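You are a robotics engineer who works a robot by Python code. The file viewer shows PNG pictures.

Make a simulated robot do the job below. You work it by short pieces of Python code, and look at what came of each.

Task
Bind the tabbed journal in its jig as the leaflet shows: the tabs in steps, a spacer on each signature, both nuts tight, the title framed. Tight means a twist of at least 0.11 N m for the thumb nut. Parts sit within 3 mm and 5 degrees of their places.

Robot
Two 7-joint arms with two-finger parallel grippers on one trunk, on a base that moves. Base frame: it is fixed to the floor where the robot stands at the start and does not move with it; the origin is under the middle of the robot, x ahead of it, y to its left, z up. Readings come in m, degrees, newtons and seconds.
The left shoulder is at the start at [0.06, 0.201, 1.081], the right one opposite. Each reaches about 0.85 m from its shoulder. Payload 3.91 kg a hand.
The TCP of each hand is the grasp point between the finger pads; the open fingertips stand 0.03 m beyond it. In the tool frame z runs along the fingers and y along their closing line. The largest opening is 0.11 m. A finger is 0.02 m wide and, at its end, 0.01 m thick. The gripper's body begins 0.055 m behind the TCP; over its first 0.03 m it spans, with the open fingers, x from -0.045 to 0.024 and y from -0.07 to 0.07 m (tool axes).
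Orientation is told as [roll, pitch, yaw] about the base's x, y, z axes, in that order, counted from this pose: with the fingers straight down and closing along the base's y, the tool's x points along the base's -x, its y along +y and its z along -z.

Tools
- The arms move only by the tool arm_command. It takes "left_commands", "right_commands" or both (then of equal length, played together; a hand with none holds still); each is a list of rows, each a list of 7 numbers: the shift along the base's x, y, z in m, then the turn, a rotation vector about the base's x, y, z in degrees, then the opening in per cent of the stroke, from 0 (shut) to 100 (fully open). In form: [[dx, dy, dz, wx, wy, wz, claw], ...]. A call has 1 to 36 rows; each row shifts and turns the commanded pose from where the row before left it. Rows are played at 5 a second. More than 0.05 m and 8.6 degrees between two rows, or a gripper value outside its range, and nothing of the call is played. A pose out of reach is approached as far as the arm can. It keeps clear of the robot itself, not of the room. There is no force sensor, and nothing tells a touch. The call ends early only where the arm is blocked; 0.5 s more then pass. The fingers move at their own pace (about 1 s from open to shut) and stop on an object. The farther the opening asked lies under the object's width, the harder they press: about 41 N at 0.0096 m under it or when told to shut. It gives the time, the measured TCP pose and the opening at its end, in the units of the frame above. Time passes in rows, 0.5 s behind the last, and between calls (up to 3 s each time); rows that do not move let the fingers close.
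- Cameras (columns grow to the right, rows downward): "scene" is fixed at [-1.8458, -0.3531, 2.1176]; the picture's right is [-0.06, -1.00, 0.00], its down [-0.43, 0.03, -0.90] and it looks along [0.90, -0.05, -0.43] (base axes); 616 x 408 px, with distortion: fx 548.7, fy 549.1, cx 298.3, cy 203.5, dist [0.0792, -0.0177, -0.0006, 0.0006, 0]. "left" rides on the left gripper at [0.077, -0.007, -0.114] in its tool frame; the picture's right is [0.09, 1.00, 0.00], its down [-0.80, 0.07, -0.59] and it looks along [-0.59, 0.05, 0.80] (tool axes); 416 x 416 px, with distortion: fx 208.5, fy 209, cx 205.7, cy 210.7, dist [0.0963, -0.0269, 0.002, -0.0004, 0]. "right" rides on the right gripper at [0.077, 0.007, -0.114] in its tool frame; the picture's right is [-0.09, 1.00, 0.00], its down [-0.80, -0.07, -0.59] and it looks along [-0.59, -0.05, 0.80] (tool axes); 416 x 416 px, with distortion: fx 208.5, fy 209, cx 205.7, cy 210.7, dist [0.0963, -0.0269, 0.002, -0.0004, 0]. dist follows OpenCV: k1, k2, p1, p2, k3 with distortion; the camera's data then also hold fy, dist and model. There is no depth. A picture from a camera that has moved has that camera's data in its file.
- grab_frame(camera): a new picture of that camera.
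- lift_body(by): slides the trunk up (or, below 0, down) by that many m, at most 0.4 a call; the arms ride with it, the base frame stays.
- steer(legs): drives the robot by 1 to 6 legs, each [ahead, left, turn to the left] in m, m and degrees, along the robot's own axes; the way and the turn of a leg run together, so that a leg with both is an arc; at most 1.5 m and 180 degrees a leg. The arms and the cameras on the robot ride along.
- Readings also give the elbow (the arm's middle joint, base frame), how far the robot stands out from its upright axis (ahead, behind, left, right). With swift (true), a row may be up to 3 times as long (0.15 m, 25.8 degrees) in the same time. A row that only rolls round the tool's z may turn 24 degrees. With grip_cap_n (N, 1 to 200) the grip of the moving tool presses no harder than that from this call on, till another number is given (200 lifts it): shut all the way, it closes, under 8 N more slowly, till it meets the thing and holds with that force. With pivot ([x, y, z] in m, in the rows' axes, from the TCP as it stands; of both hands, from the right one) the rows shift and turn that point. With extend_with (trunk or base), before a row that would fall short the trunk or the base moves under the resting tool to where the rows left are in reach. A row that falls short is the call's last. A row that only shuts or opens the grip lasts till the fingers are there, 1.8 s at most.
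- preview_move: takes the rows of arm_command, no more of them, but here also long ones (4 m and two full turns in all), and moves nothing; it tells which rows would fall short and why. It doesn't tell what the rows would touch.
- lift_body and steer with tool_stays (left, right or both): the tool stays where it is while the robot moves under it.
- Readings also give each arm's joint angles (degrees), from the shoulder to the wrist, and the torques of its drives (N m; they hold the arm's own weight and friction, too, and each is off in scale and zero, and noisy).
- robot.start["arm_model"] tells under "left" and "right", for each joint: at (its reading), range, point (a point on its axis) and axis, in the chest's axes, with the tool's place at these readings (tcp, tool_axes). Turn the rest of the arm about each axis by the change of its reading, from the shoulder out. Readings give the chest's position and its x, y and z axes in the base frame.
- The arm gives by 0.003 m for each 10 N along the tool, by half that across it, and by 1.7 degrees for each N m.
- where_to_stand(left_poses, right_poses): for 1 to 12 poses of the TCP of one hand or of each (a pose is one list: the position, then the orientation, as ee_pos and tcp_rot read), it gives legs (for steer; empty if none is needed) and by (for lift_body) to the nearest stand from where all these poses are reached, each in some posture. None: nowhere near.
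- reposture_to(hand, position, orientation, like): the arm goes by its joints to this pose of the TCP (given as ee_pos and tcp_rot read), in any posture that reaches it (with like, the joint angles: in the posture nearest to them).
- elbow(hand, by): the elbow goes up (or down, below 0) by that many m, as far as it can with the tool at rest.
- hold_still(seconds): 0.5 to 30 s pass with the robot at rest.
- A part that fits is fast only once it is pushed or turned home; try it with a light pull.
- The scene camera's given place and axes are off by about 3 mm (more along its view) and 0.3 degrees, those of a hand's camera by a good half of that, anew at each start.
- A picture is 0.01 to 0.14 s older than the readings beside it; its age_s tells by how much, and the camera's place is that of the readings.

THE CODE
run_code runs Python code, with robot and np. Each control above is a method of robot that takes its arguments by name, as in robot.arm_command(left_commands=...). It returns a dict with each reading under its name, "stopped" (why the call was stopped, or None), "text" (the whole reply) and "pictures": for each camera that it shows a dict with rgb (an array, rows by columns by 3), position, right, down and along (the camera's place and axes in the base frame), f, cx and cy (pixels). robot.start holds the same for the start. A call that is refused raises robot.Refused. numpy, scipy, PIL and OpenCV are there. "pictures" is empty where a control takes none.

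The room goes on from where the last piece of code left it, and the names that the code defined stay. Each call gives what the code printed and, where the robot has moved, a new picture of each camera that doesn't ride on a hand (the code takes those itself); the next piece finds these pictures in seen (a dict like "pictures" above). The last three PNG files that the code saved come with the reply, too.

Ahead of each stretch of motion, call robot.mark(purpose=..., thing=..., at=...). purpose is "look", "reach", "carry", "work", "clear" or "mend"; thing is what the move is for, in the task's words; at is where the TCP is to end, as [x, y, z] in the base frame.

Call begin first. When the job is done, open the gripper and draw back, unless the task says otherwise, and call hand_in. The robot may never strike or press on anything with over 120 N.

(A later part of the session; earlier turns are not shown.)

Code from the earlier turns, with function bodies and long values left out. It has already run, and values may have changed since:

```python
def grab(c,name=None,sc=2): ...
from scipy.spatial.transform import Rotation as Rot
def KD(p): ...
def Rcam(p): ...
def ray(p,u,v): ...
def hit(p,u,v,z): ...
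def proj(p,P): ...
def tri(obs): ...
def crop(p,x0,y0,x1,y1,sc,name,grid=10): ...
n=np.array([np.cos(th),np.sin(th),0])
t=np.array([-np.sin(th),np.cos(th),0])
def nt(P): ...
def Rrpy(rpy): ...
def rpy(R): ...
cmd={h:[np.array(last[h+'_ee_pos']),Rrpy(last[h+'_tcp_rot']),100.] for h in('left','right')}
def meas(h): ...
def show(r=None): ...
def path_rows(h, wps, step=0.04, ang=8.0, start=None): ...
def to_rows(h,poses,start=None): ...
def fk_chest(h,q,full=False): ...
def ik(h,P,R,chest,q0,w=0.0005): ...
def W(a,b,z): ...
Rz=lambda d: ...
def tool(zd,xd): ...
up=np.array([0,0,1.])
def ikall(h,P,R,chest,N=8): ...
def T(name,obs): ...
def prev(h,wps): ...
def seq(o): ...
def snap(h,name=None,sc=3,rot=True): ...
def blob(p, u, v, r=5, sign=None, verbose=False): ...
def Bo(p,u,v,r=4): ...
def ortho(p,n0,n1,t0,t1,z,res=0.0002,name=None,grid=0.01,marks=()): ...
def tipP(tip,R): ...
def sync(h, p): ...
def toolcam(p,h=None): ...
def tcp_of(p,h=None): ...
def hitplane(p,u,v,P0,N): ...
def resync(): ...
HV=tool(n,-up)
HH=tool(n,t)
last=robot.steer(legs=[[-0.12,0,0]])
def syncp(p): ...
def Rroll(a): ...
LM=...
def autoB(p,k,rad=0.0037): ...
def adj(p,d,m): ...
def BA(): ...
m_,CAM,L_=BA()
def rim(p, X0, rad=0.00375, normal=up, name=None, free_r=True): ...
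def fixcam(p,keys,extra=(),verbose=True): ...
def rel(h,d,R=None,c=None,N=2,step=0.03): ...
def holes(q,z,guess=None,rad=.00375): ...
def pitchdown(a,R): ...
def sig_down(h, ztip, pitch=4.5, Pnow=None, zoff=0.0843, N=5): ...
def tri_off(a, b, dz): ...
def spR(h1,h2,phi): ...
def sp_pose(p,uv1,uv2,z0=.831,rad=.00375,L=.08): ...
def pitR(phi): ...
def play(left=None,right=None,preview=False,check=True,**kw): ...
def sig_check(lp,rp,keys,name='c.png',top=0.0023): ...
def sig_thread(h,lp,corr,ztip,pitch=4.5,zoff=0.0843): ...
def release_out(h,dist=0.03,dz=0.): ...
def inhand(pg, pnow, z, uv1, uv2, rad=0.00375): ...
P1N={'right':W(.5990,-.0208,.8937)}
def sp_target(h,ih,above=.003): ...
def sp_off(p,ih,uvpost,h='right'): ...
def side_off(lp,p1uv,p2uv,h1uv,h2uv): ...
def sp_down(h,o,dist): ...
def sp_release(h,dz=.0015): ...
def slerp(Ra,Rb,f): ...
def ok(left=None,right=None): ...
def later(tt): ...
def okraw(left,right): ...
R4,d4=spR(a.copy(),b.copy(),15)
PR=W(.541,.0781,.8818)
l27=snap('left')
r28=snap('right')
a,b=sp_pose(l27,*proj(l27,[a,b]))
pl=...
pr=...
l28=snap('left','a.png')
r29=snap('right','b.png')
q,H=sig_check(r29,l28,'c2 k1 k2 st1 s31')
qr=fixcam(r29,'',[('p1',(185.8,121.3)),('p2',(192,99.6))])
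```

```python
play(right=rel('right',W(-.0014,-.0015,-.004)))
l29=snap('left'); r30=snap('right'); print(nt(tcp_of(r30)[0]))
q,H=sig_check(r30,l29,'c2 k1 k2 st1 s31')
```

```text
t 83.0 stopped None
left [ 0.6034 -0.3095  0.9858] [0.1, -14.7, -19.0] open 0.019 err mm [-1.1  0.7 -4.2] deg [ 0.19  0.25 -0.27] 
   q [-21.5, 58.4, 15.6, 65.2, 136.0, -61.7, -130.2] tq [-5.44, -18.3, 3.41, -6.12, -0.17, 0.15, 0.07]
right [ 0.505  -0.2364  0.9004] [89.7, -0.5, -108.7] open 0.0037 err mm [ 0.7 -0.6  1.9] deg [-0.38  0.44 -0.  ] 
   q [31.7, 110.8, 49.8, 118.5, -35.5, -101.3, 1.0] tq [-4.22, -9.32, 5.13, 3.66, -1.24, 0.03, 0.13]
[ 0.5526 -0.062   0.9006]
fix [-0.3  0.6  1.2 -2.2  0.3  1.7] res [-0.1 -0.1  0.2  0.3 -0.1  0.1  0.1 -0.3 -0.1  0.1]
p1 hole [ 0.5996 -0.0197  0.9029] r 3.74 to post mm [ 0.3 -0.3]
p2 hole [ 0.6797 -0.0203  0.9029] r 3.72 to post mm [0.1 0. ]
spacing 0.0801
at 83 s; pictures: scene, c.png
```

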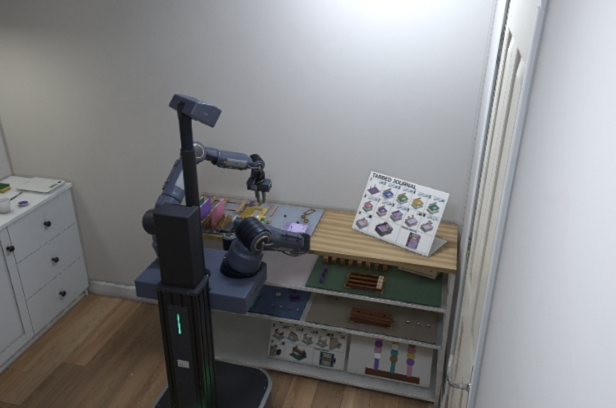

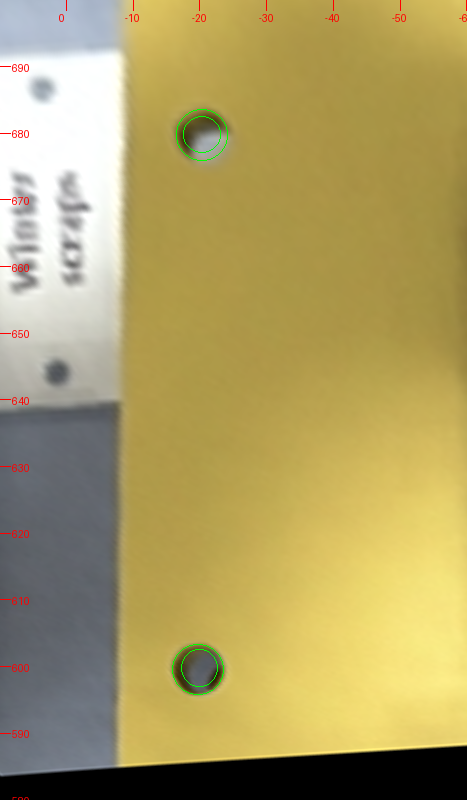

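```python
play(right=sig_thread('right',r30,W(.0002,-.0001,0),0.862))
r31=snap('right','a.png'); print(nt(tcp_of(r31)[0]))
```

```text
t 85.0 stopped None
left [ 0.6034 -0.3095  0.9858] [0.0, -14.7, -19.0] open 0.019 err mm [-1.1  0.7 -4.2] deg [ 0.1   0.28 -0.3 ] 
   q [-21.5, 58.4, 15.6, 65.1, 136.0, -61.8, -130.2] tq [-5.04, -18.7, 3.28, -5.68, -0.23, 0.19, 0.06]
right [ 0.5051 -0.2373  0.8639] [85.1, -0.2, -108.5] open 0.0037 err mm [ 0.4 -1.2  1.7] deg [-0.06  0.44  0.2 ] 
   q [31.3, 110.3, 46.4, 116.4, -31.1, -100.8, 6.3] tq [-4.42, -9.44, 5.22, 3.67, -1.27, -0.08, 0.09]
[ 0.5536 -0.0628  0.8639]
at 85 s; pictures: scene, a.png
```

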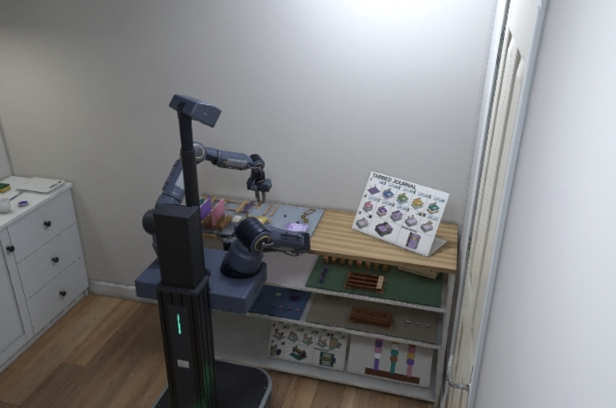

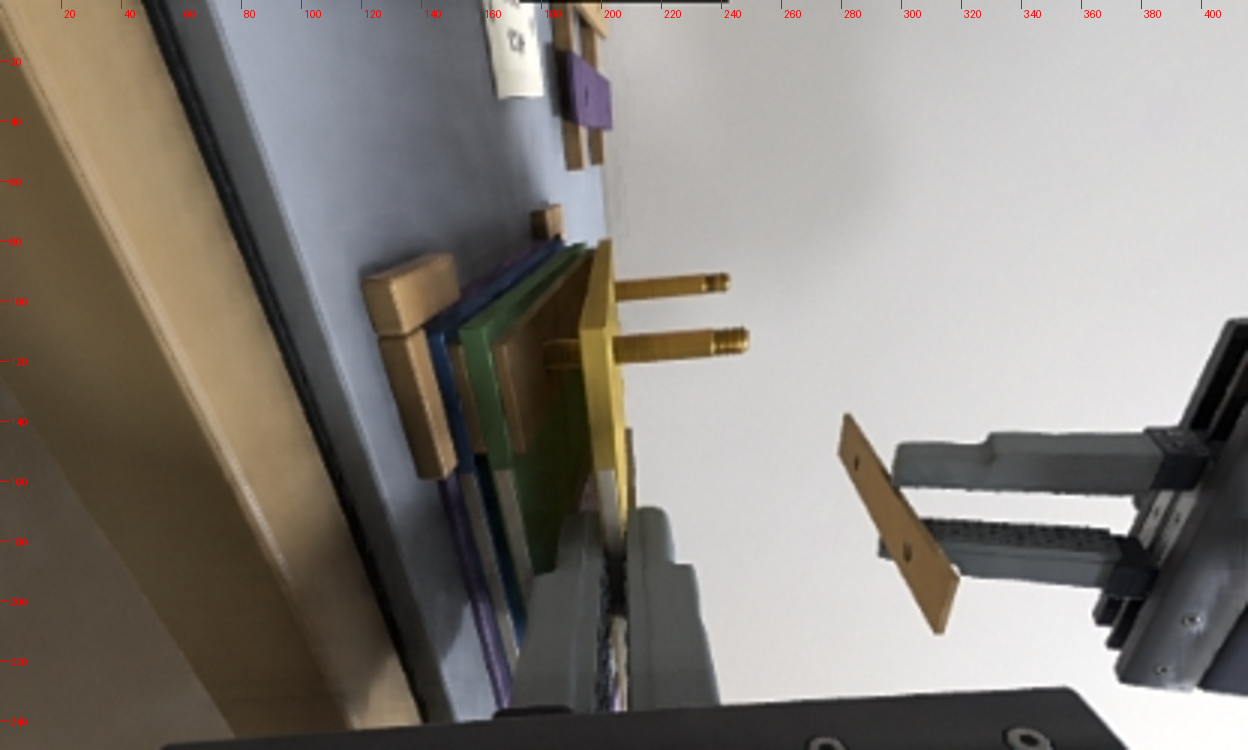

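```python
robot.mark(purpose='clear',thing='yellow signature',at=W(.524,-.062,.866).round(3).tolist())
play(right=release_out('right',dz=.001),quiet=True)
r32=snap('right','c.png'); l30=snap('left')
ih=inhand(l27,l30,.8326,(212,133),(203,212))
P1N['left']=W(.6003,-.0190,.8938)
def sp_hover(h,p,ih,bias=W(0,0,0)):
    syncp(p); Pt,Rt=sp_target(h,ih); print('target',nt(Pt),rpy(Rt))
    robot.mark(purpose='carry',thing='spacer',at=(Pt-up*.04).round(3).tolist())
    d=cmd[h][0]-Pt; d[2]=0; d=d/np.linalg.norm(d)*.008
    play(**{h:path_rows(h,[(Pt+d+up*.016,Rt,0),(Pt+bias,Rt,0,3)],step=0.03)})
    return Pt,Rt
Pt,Rt=sp_hover('left',l30,ih)
l31=snap('left'); r33=snap('right')
crop(r33,205,65,295,135,11,'b.png',5);crop(l31,185,115,235,225,9,'a.png',5)
print(nt(tcp_of(l31)[0]-Pt),Rot.from_matrix(tcp_of(l31)[1]@Rt.T).as_rotvec(degrees=True))
```

```text
in hand [array([0.0388, 0.0003, 0.0203]), array([-0.0393,  0.0005,  0.0413])] 0.0808
target [ 0.6325 -0.0195  0.929 ] [ -0.     -15.0325 -19.0619]
t 88.9 stopped None
left [ 0.5918 -0.2215  0.9284] [0.0, -14.8, -19.0] open 0.019 err mm [-1.  -0.2 -0.6] deg [0.08 0.22 0.06] 
   q [-14.2, 50.9, 11.6, 87.1, 131.5, -46.1, -125.9] tq [-5.01, -16.46, 3.22, -4.72, -0.23, 0.21, 0.1]
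right [ 0.4773 -0.2266  0.8659] [85.1, -0.1, -108.5] open 0.0082 err mm [ 0.9 -0.1  1.8] deg [0.03 0.41 0.2 ] 
   q [31.1, 112.0, 43.8, 119.9, -33.4, -105.9, 5.3] tq [-4.18, -8.93, 4.8, 3.87, -1.06, -0.08, 0.1]
[0.0001 0.0007 0.0013] [-0.0633  0.1547  0.1612]
at 89 s; pictures: scene, c.png, b.png, a.png
```

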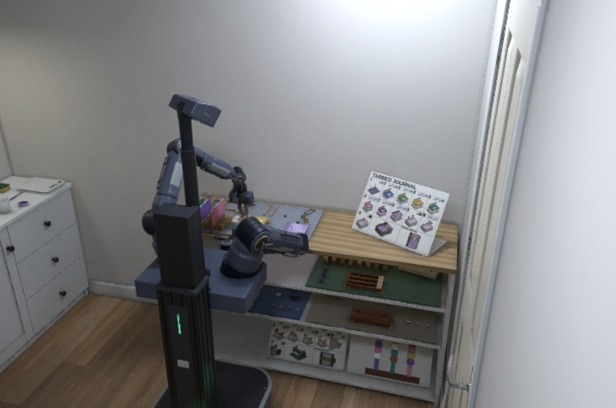

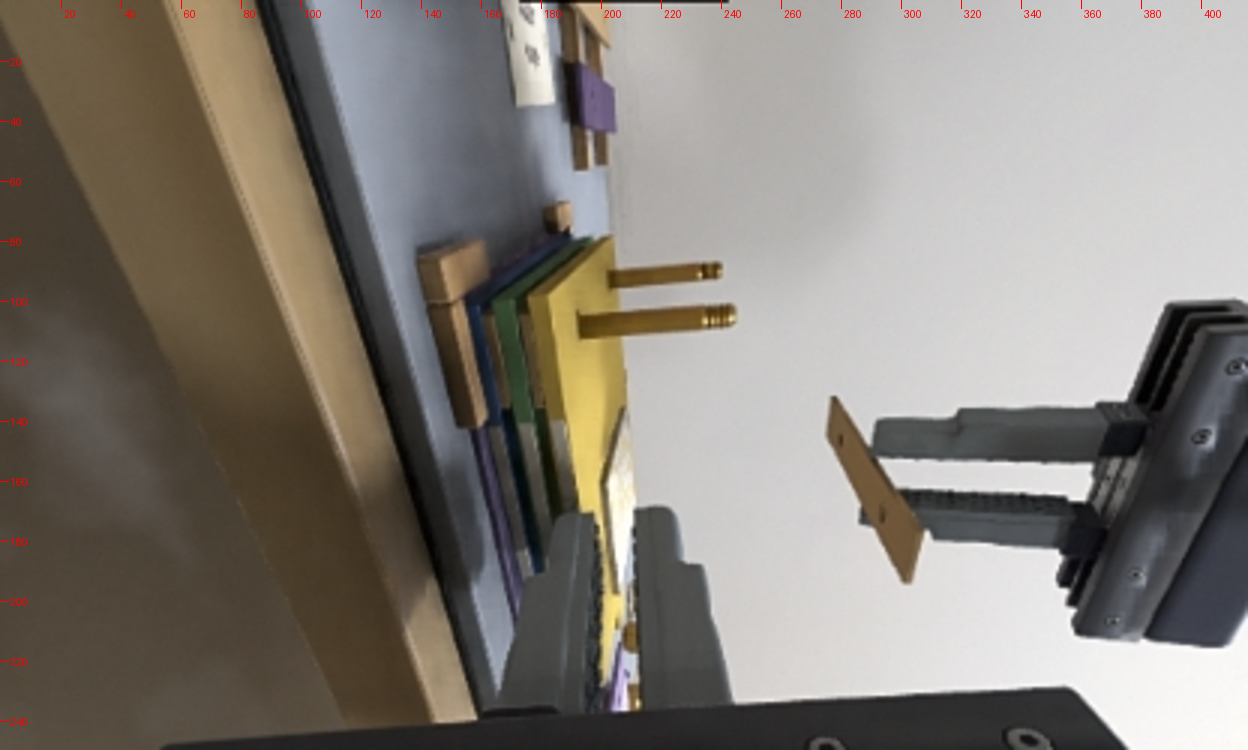

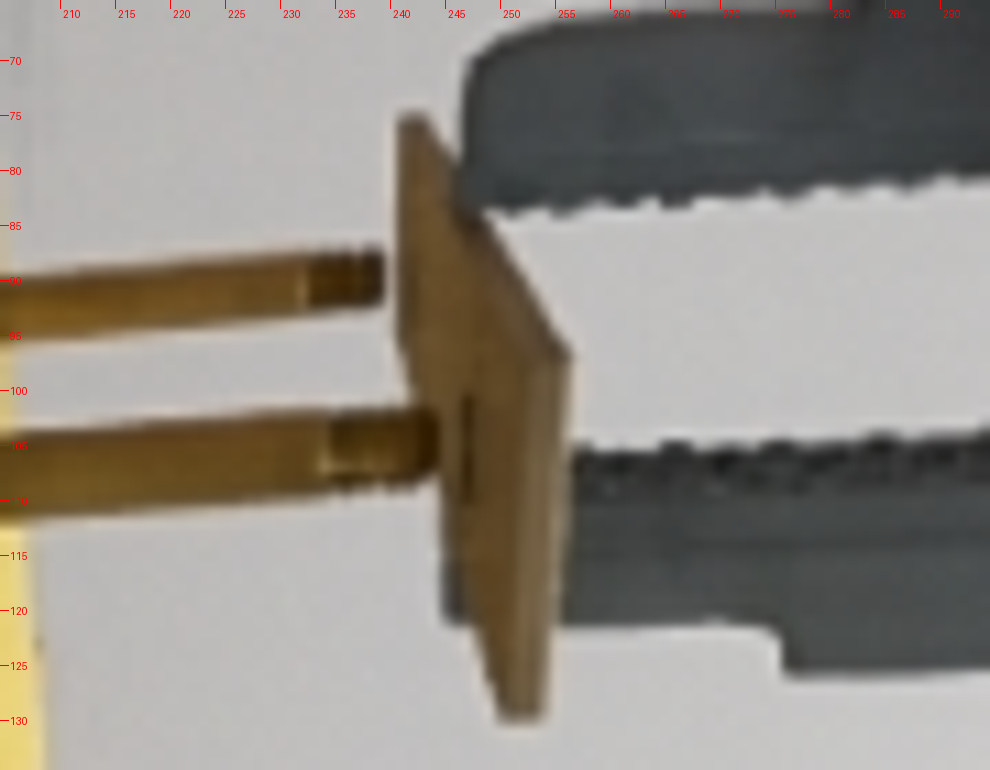

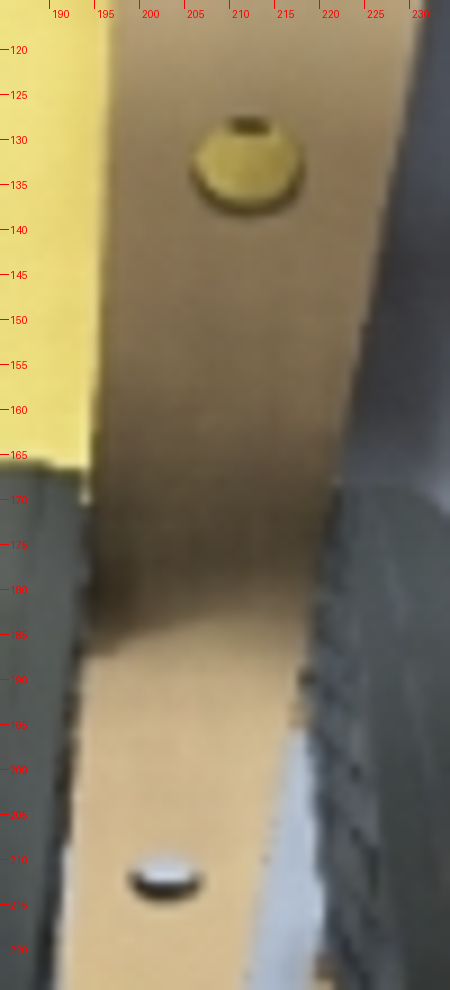

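```python
def sp_both(ptop,pside,ih,p1uv,p2uv,h1uv,topuv,th=.003):
    qs=fixcam(pside,'',[('p1',p1uv),('p2',p2uv)],verbose=False)
    P,R=tcp_of(ptop); h1=P+R@ih[0]
    off=np.zeros(3)
    for it in range(3):
        hs=hitplane(qs,*h1uv,LM['p1']-off*[1,1,0],n); d=LM['p1']-hs
        pp=hit(ptop,*topuv,h1[2]-th+d[2]); off=pp-h1
    print('side (t,z) mm',(nt(d)*1000).round(1)[1:],'top (n,t) mm',(nt(off)*1000).round(1)[:2]); return off,d
o,d=sp_both(l31,r33,ih,(244.5,105.1),(239.4,89.8),(247,105.6),(212.2,126.0))
qt=fixcam(l31,'k1 k2'); P_,R_=tcp_of(l31)
hh,e=tri_off((fixcam(r33,'',[('p1',(244.5,105.1)),('p2',(239.4,89.8))]),247,105.6),(qt,212,133),.003); print((nt(LM['p1']-hh)*1000).round(1),e)
crop(l31,200,120,225,145,30,'a.png',5)
```

```text
side (t,z) mm [ 0.9 -2.4] top (n,t) mm [-1.2 -0.1]
fix [ 0.5  0.8 -0.1 -1.  -0.  -1.5] res [-0.2  0.5  0.6 -0.7]
fix [ 0.2 -0.1 -1.1 -0.2  0.   0.8] res [-0.4 -0.2  0.4  0.2]
[-1.   0.1 -2.4] [ 0.0961 -1.1235 -0.9744 -0.2961]
at 89 s; pictures: a.png
```

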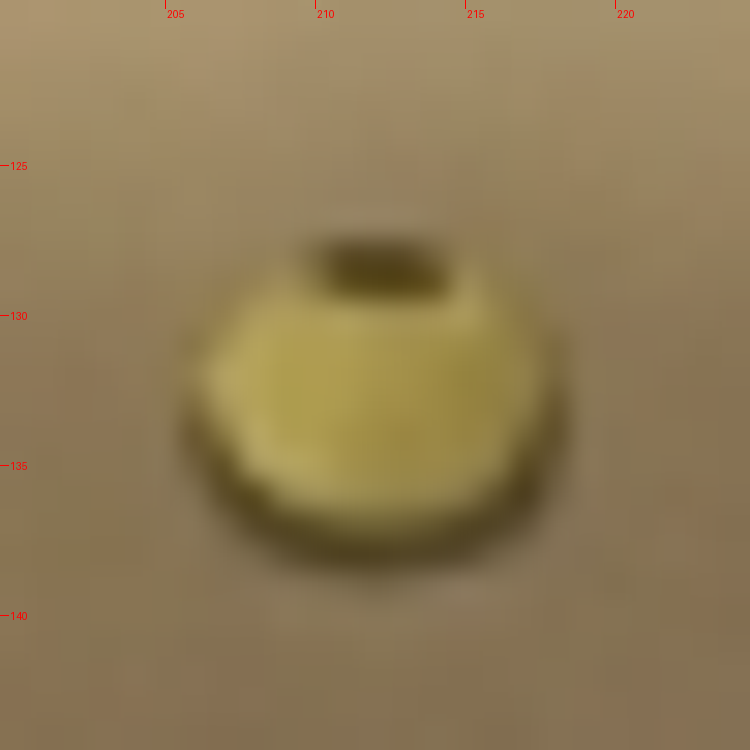

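```python
play(left=rel('left',W(-.0011,.0001,-.0013)),quiet=True)
l32=snap('left'); r34=snap('right')
crop(r34,205,65,295,135,11,'b.png',5);crop(l32,200,120,225,145,24,'a.png',5)
print(nt(tcp_of(l32)[0]-tcp_of(l31)[0]))
```

```text
[-0.0023 -0.0001 -0.0026]
at 90 s; pictures: scene, b.png, a.png
```

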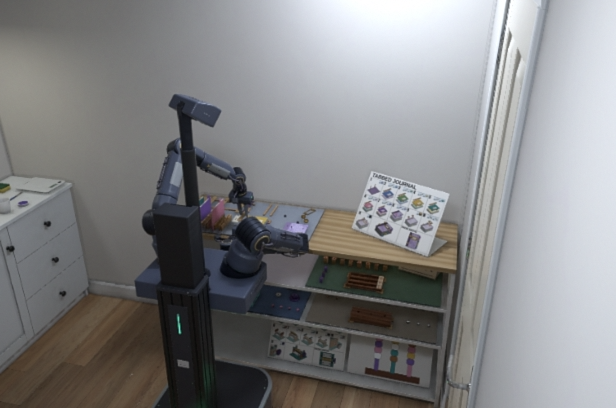

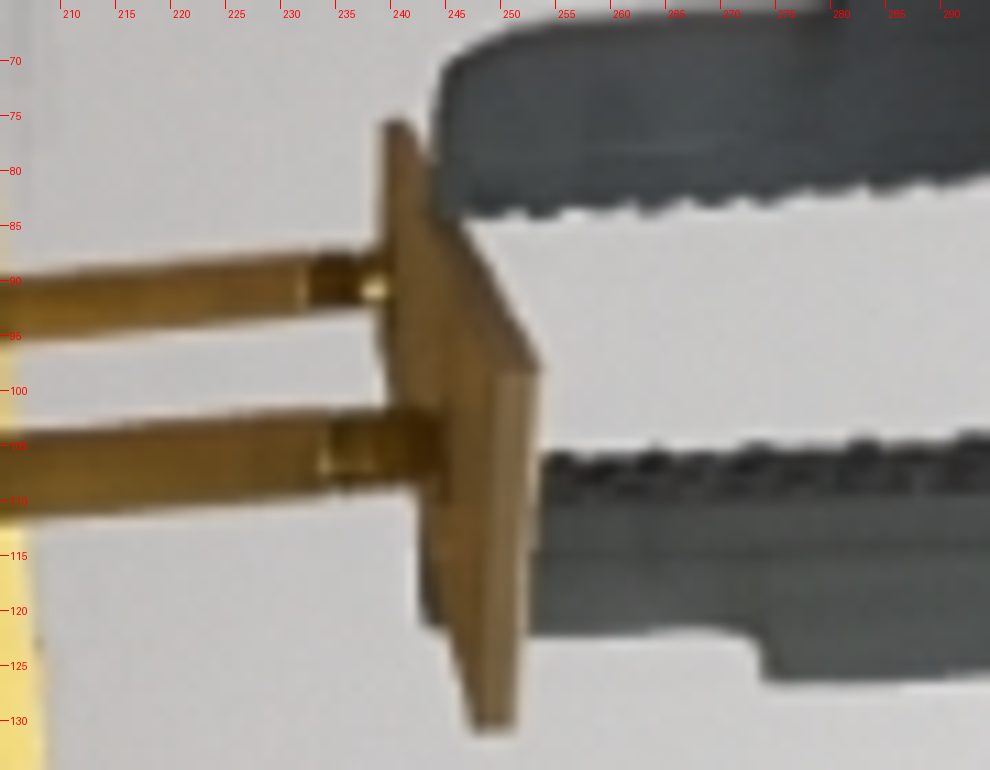

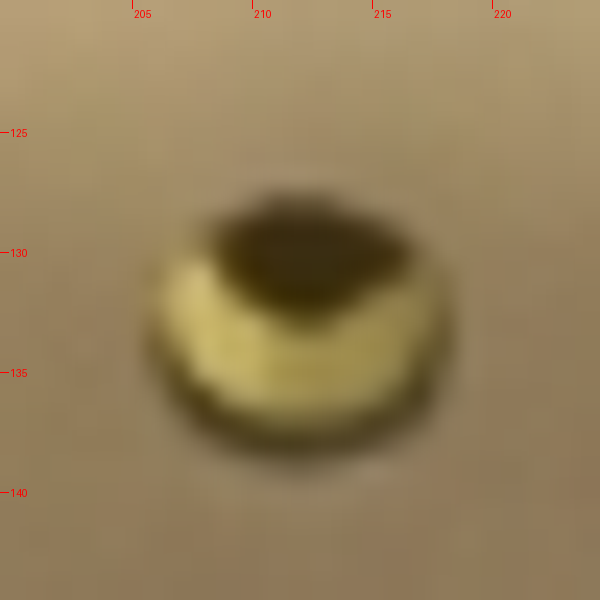

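```python
play(left=sp_down('left',W(-.0003,.0003,0),.0395))
l33=snap('left','a.png'); r35=snap('right','b.png')
for k,uv1,uv2 in(('s2',(381,194.5),(348.5,224)),):
    x,y=sp_pose(q,uv1,uv2,.839); print(k,nt(x),nt(y))
print(nt(hit(q,388.5,227.2,.839)))
for uv in((154.7,186),(156.3,214),(186.7,188.5),(185.7,216)): print(nt(hit(CAM['l1'],*uv,.839)))
```

```text
t 91.7 stopped None
left [ 0.5903 -0.222   0.8866] [0.0, -14.7, -19.0] open 0.0185 err mm [-1.3 -1.5 -1.6] deg [0.11 0.31 0.06] 
   q [-13.8, 55.1, 9.7, 88.1, 127.9, -41.2, -122.4] tq [-5.52, -16.68, 2.88, -4.47, -0.26, 0.25, 0.12]
right [ 0.4772 -0.2267  0.8662] [85.1, -0.1, -108.5] open 0.0082 err mm [ 0.8 -0.2  2.1] deg [0.03 0.41 0.2 ] 
   q [31.0, 112.0, 43.9, 120.0, -33.4, -105.9, 5.3] tq [-4.14, -8.57, 4.58, 3.47, -1.07, 0.0, 0.15]
s2 [0.7926 0.1761 0.8433] [0.8726 0.1764 0.8433]
[0.8782 0.2541 0.839 ]
[0.7938 0.1783 0.839 ]
[0.8738 0.1776 0.839 ]
[0.7938 0.2506 0.839 ]
[0.8739 0.2507 0.839 ]
at 92 s; pictures: scene, a.png, b.png
```

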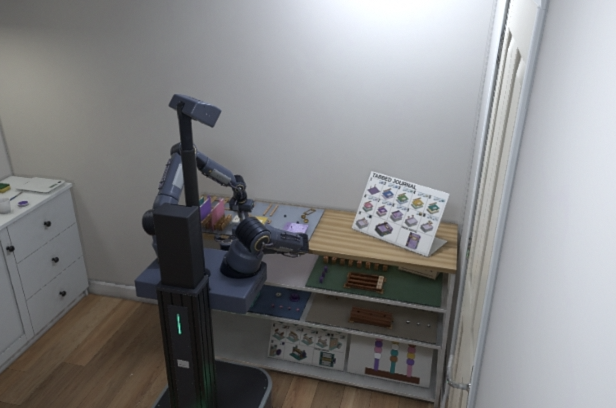

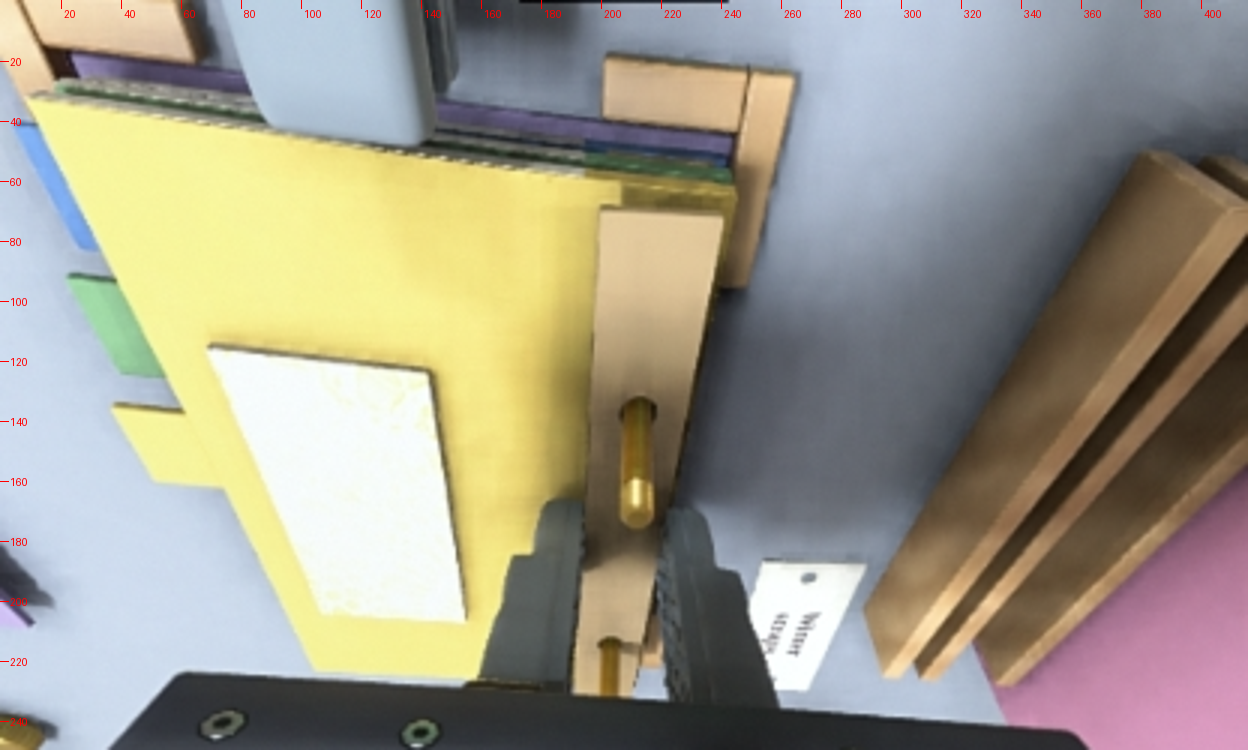

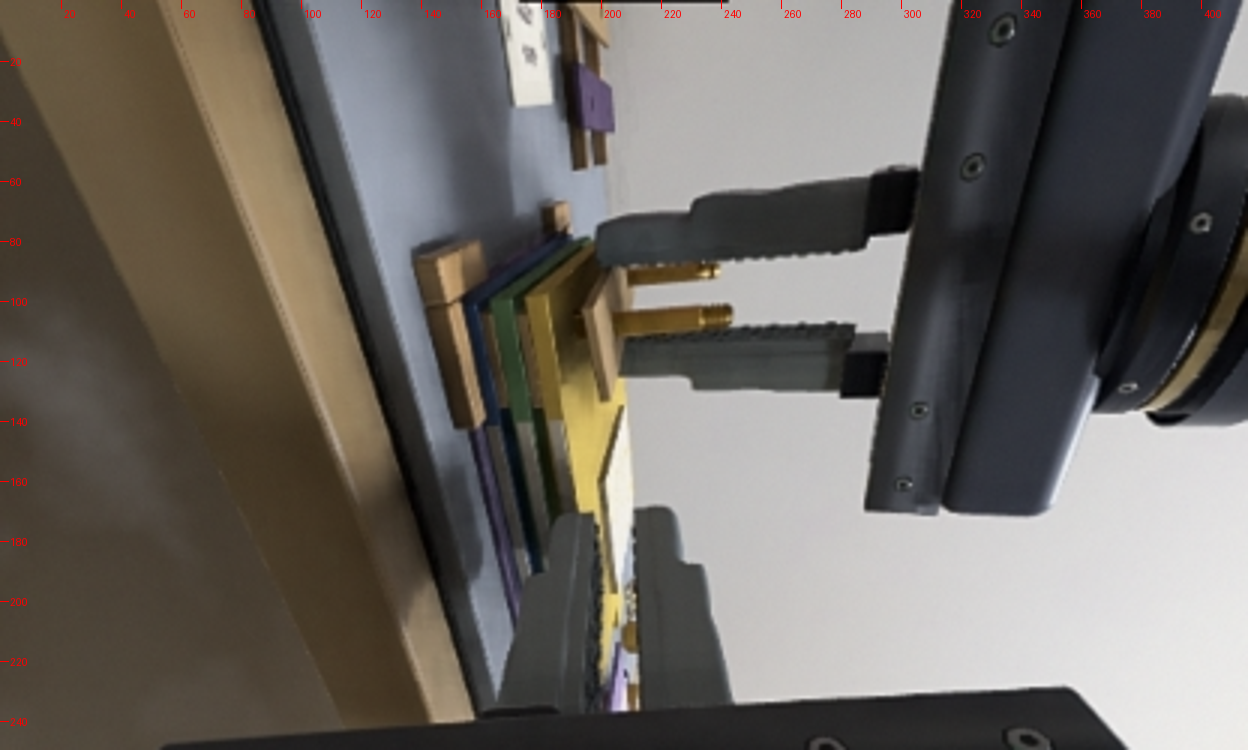

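```python
sp_release('left',dz=.0005)
r36=snap('right'); crop(r36,130,60,270,190,7,'c.png',10)
def go_next(tsig,s1,s2,phi,via,op=23.6,hov=.022):
    Rs,ds=spR(s1.copy(),s2.copy(),phi); g=(s1+s2)/2-.002*ds; g[2]=.8355
    pl=path_rows('left',[(v,Rs,op) for v in via]+[(tipP(g-hov*Rs[:,2],Rs),Rs,op,3)],step=.035)
    pr=path_rows('right',[(W(.511,-.02,.89),Rroll(78),8),(W(.511,tsig-.05,.90),HV,20),(W(.512,tsig-.001,.887),HV,20,3)],step=.04)
    return pl,pr,Rs,g
pl,pr,Rs,g=go_next(.2225,W(.7953,.0724,.8388),W(.8753,.0725,.8388),17,[W(.64,.02,.945),W(.77,.07,.935)])
robot.mark(purpose='reach',thing='teal signature and spacer',at=W(.541,.2225,.882).round(3).tolist())
play(left=pl,right=pr)
l34=snap('left','a.png'); r37=snap('right','b.png')
print(nt(tcp_of(l34)[0]),nt(tcp_of(r37)[0]),last['left_elbow'],last['right_elbow'])
```

```text
t 97.7 stopped None
left [ 0.7973 -0.1938  0.8835] [0.0, -16.6, -18.3] open 0.0255 err mm [-0.8 -0.1 -1.7] deg [0.13 0.38 0.33] 
   q [-2.1, 76.5, 17.6, 34.6, 135.3, -60.2, -158.4] tq [-6.98, -21.88, 2.56, -5.33, -0.13, 0.29, 0.09]
right [0.5558 0.0454 0.8883] [-51.5, -89.6, 32.2] open 0.0223 err mm [-0.2 -0.3  1.3] deg [-0.21  0.34 -0.6 ] 
   q [-35.4, 110.1, 47.4, 69.0, 11.5, -107.7, -61.5] tq [-3.42, -17.86, 4.45, -0.44, -0.95, -0.54, 0.11]
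[0.8178 0.0715 0.8861] [0.5118 0.2202 0.8889] [0.4959, 0.0065, 1.1551] [0.3659, -0.1701, 1.0317]
at 98 s; pictures: scene, c.png, a.png, b.png
```

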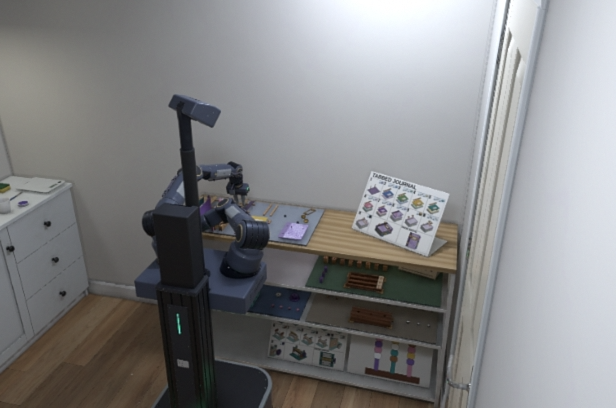

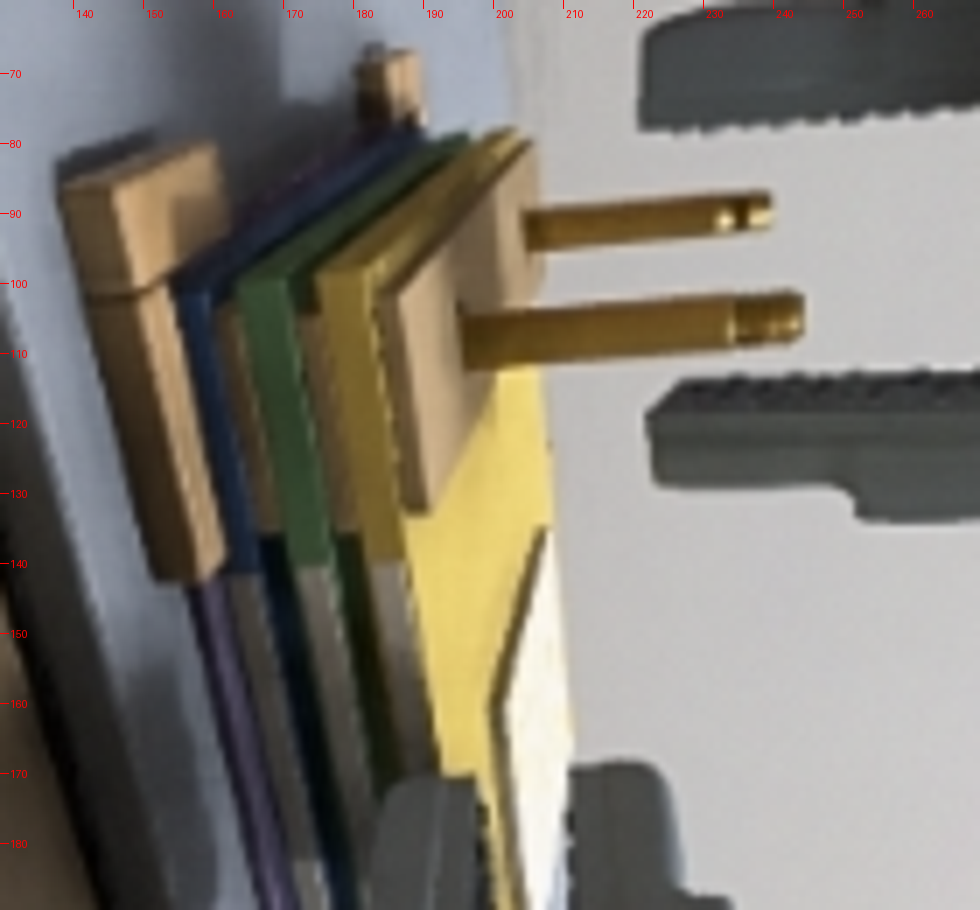

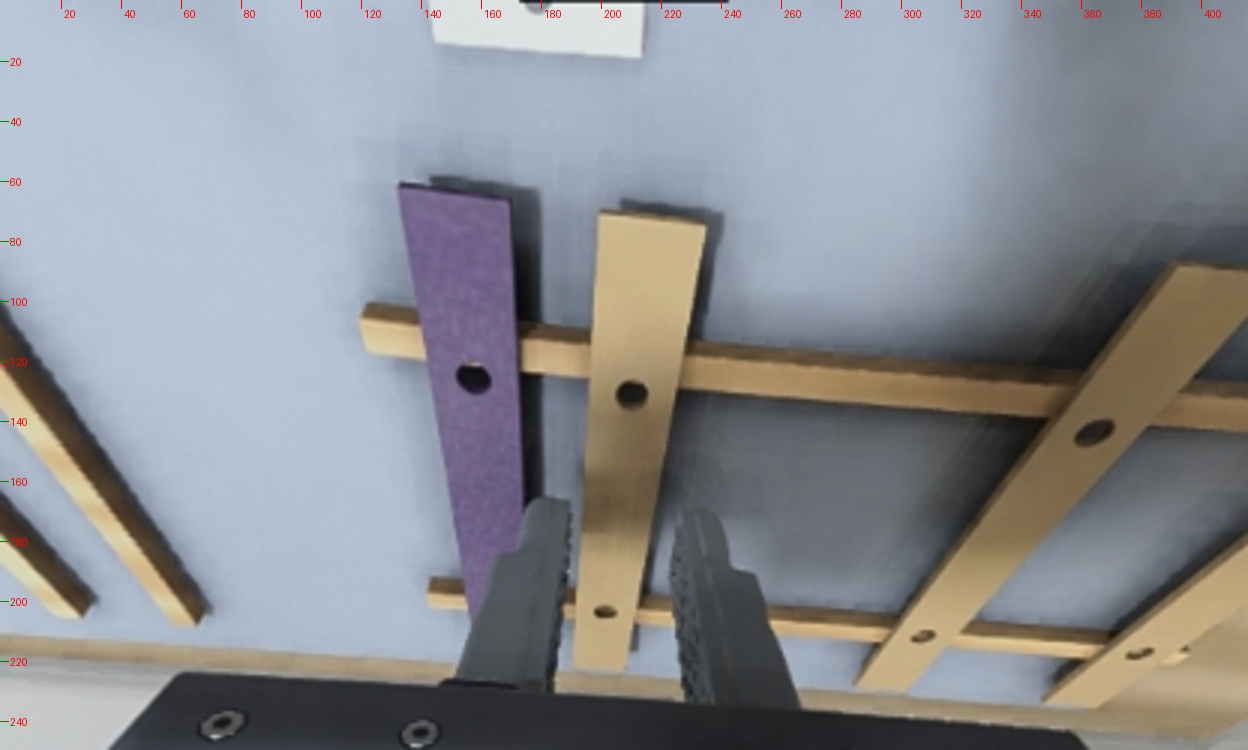

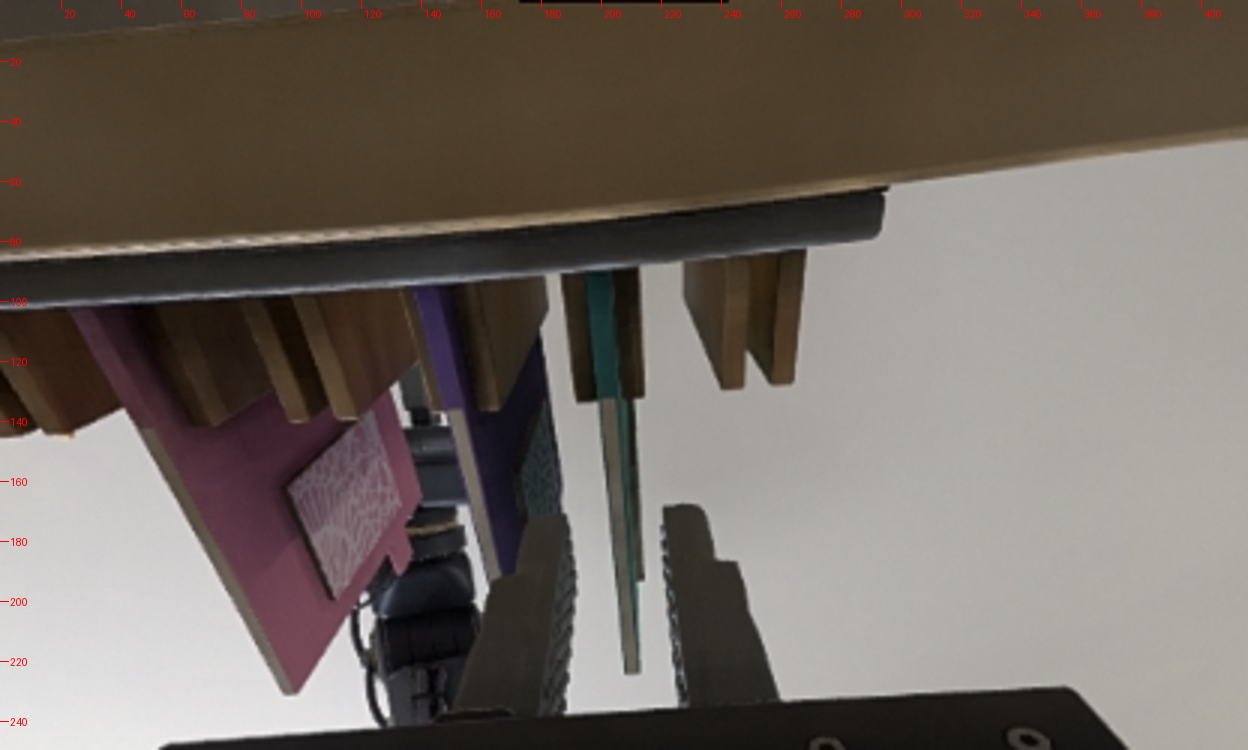

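```python
a,b=sp_pose(l34,(210.2,131),(201.3,203.3),.839); print(nt(a),nt(b))
print('strip',[nt(x) for x in sp_pose(l34,(157.3,125.7),(157.3,125.7),.839)[:0]],nt(hit(l34,157.3,125.7,a[2])))
x,y=sp_pose(l34,(364.3,143.7),(307.3,211.5),.839); print('s2',nt(x),nt(y))
E=[nt(hitplane(r37,u,v,.549*n,n)) for u,v in((199.2,132.5),(205.8,132.2),(208,224),(212.8,223.8))]; print(E)
def close_in(lp,rp,a,b,phi,tsig,zb,op=23.6,dz=-.0033):
    syncp(lp);syncp(rp)
    Rs,ds=spR(a.copy(),b.copy(),phi); g=(a+b)/2-.002*ds; g[2]=a[2]+dz
    PR=W(.5415,tsig,zb+.0277)
    play(right=path_rows('right',[(W(.525,tsig,PR[2]+.001),HV,20,2),(PR,HV,20,2)]),left=path_rows('left',[(tipP(g-.009*Rs[:,2],Rs),Rs,op,2),(tipP(g,Rs),Rs,op,2)]))
    l=snap('left'); r=snap('right')
    print(nt(tcp_of(l)[0]),nt(cmd['left'][0]),nt(tcp_of(r)[0]))
    a,b=sp_pose(l,*proj(l,[a,b]),z0=a[2]); print(nt(a),nt(b))
    crop(l,150,50,260,245,5,'a.png');crop(r,160,100,250,235,6,'b.png')
    return l,r,a,b
l35,r38,a,b=close_in(l34,r37,a,b,17,np.mean([e[1] for e in E]),E[0][2])
```

```text
[0.7948 0.0712 0.8415] [0.8748 0.0711 0.8415]
code42:7: RuntimeWarning: divide by zero encountered in scalar divide
  hgt=p['position'][2]-z; z=p['position'][2]-hgt*L/np.linalg.norm(a-b)
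code2:16: RuntimeWarning: invalid value encountered in matmul
  c=(P-np.array(p['position']))@Rcam(p).T
code42:7: RuntimeWarning: invalid value encountered in subtract
  hgt=p['position'][2]-z; z=p['position'][2]-hgt*L/np.linalg.norm(a-b)
strip [] [0.7947 0.0351 0.8415]
s2 [0.7948 0.1794 0.8415] [0.8748 0.1795 0.8415]
[array([0.549 , 0.2184, 0.8548]), array([0.549, 0.223, 0.855]), array([0.549 , 0.2182, 0.9384]), array([0.549 , 0.2227, 0.9385])]
t 98.9 stopped None
left [ 0.8027 -0.1956  0.8646] [0.0, -17.0, -19.0] open 0.0255 err mm [-0.6  1.2 -2.2] deg [ 0.    0.   -0.25] 
   q [-1.6, 79.7, 18.0, 31.3, 135.0, -59.3, -160.6] tq [-7.42, -22.36, 2.28, -4.94, -0.16, 0.44, 0.14]
right [0.5864 0.0348 0.8829] [-82.2, -89.8, 63.5] open 0.0223 err mm [ 2.8 -0.5  0.4] deg [-0.18  0.09  0.  ] 
   q [-37.0, 107.4, 40.2, 65.2, 18.0, -101.3, -56.9] tq [-4.88, -18.02, 4.49, -1.77, -0.82, -0.64, 0.04]
[0.8255 0.0726 0.8661] [0.824  0.0711 0.8668] [0.5431 0.2199 0.8822]
[0.7961 0.0716 0.8398] [0.8761 0.0716 0.8398]
at 99 s; pictures: scene, a.png, b.png
```

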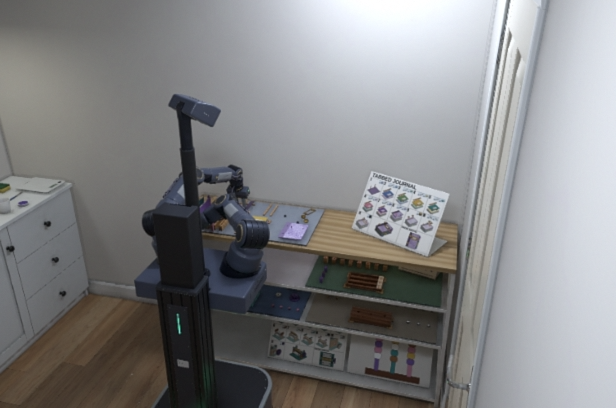

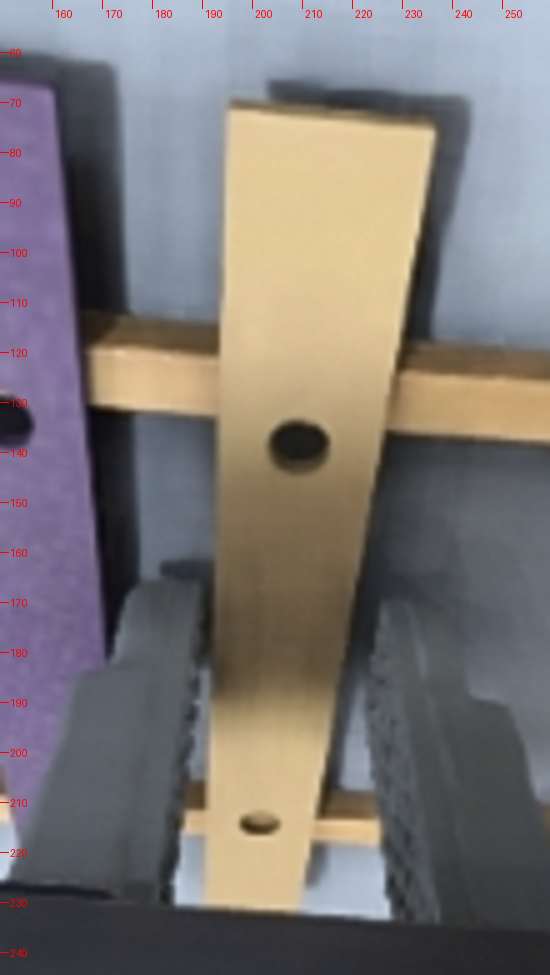

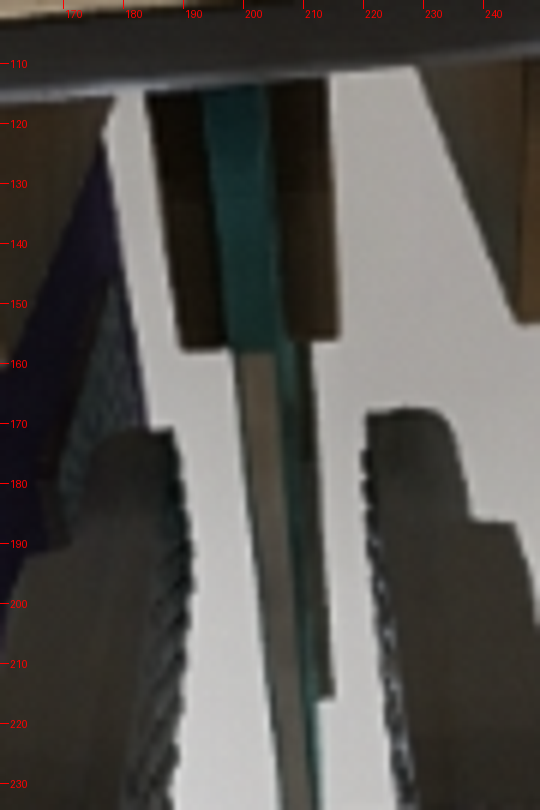

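```python
def pinch_both():
    play(left=[(cmd['left'][0],cmd['left'][1],0)],right=[(cmd['right'][0],HV,0)],grip_cap_n=30,quiet=True)
    print(last['left_opening'],last['right_opening'])
    return snap('left'),snap('right')
def sig_goal(rp,uvb):
    # TCP place at the jig from where the spine's colour boundary sits in the hand
    X_=hitplane(rp,*uvb,.549*n,n); P,R=tcp_of(rp)
    return W(.5532+(P@n-.5394),-.0622+(.0271-(P[2]-X_[2])),.9015)
l36,r39=pinch_both()
a,b=sp_pose(l36,*proj(l36,[a,b]),z0=a[2]); print(nt(a),nt(b))
G=sig_goal(r39,(201.7,157.7)); print(nt(G))
crop(r39,160,100,250,235,6,'c.png')
def carry_both(G,tsig,phi,thing,top=1.012):
    robot.mark(purpose='carry',thing=thing,at=(G-up*.03).round(3).tolist())
    P=cmd['right'][0]; PL=cmd['left'][0]
    pl=path_rows('left',[(PL+W(-.005,0,.035),None,0,2),(W(.77,min(PL@t,.07)-.04,.985),pitR(phi),0,4),(W(.70,-.13,1.0),pitR(phi),0,6),(W(.68,-.135,.995),pitR(phi),0,6),(W(.672,-.10,.99),pitR(phi),0,4)])
    pr=path_rows('right',[(P,HV,0,2),(P+up*.028,HV,0,2),(W(.55,tsig,top),HV,0),(W(.555,.07,top-.008),Rroll(62),0),(W(.554,-.015,.955),HH,0),(G+W(0,.004,.016),HH,0),(G,HH,0,3)],step=0.035)
    print(len(pl),len(pr)); play(left=pl,right=pr)
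    l=snap('left','a.png'); r=snap('right','b.png'); print(nt(tcp_of(r)[0]),last['left_elbow'],last['right_elbow']); return l,r
syncp(l36);syncp(r39)
l37,r40=carry_both(G,.2205,17,'teal signature')
q,H=sig_check(r40,l37,'c2 k1 k2 st1')
```

```text
0.019 0.004
[0.7955 0.0724 0.8392] [0.8755 0.0717 0.8392]
[ 0.5565 -0.0633  0.9015]
22 24
t 107.3 stopped None
left [ 0.603  -0.3108  0.9888] [0.2, -16.7, -18.6] open 0.019 err mm [-1.5 -0.6 -1.2] deg [0.28 0.22 0.16] 
   q [-22.0, 57.7, 15.3, 66.8, 134.1, -60.1, -127.9] tq [-5.3, -17.89, 3.3, -6.41, -0.29, 0.23, 0.05]
right [ 0.5073 -0.2385  0.9023] [90.0, -0.2, -109.0] open 0.004 err mm [ 0.5 -0.1  0.8] deg [-0.19  0.06 -0.3 ] 
   q [16.5, 96.0, 38.8, 118.1, -17.8, -111.3, 22.7] tq [-4.98, -12.26, 5.25, 2.09, -1.06, -0.47, 0.1]
[ 0.5582 -0.0642  0.9014] [0.4162, -0.0265, 1.29] [0.3318, -0.4593, 1.0162]
fix [-0.1  0.7  1.1 -2.8  0.8  1.9] res [-0.1 -0.2  0.1  0.4  0.1  0.  -0.  -0.1]
p1 hole [ 0.5992 -0.0204  0.9037] r 3.87 to post mm [0.6 0.4]
p2 hole [ 0.6798 -0.0212  0.9037] r 3.75 to post mm [0.  0.9]
spacing 0.0806
at 107 s; pictures: scene, a.png, b.png, c.png
```

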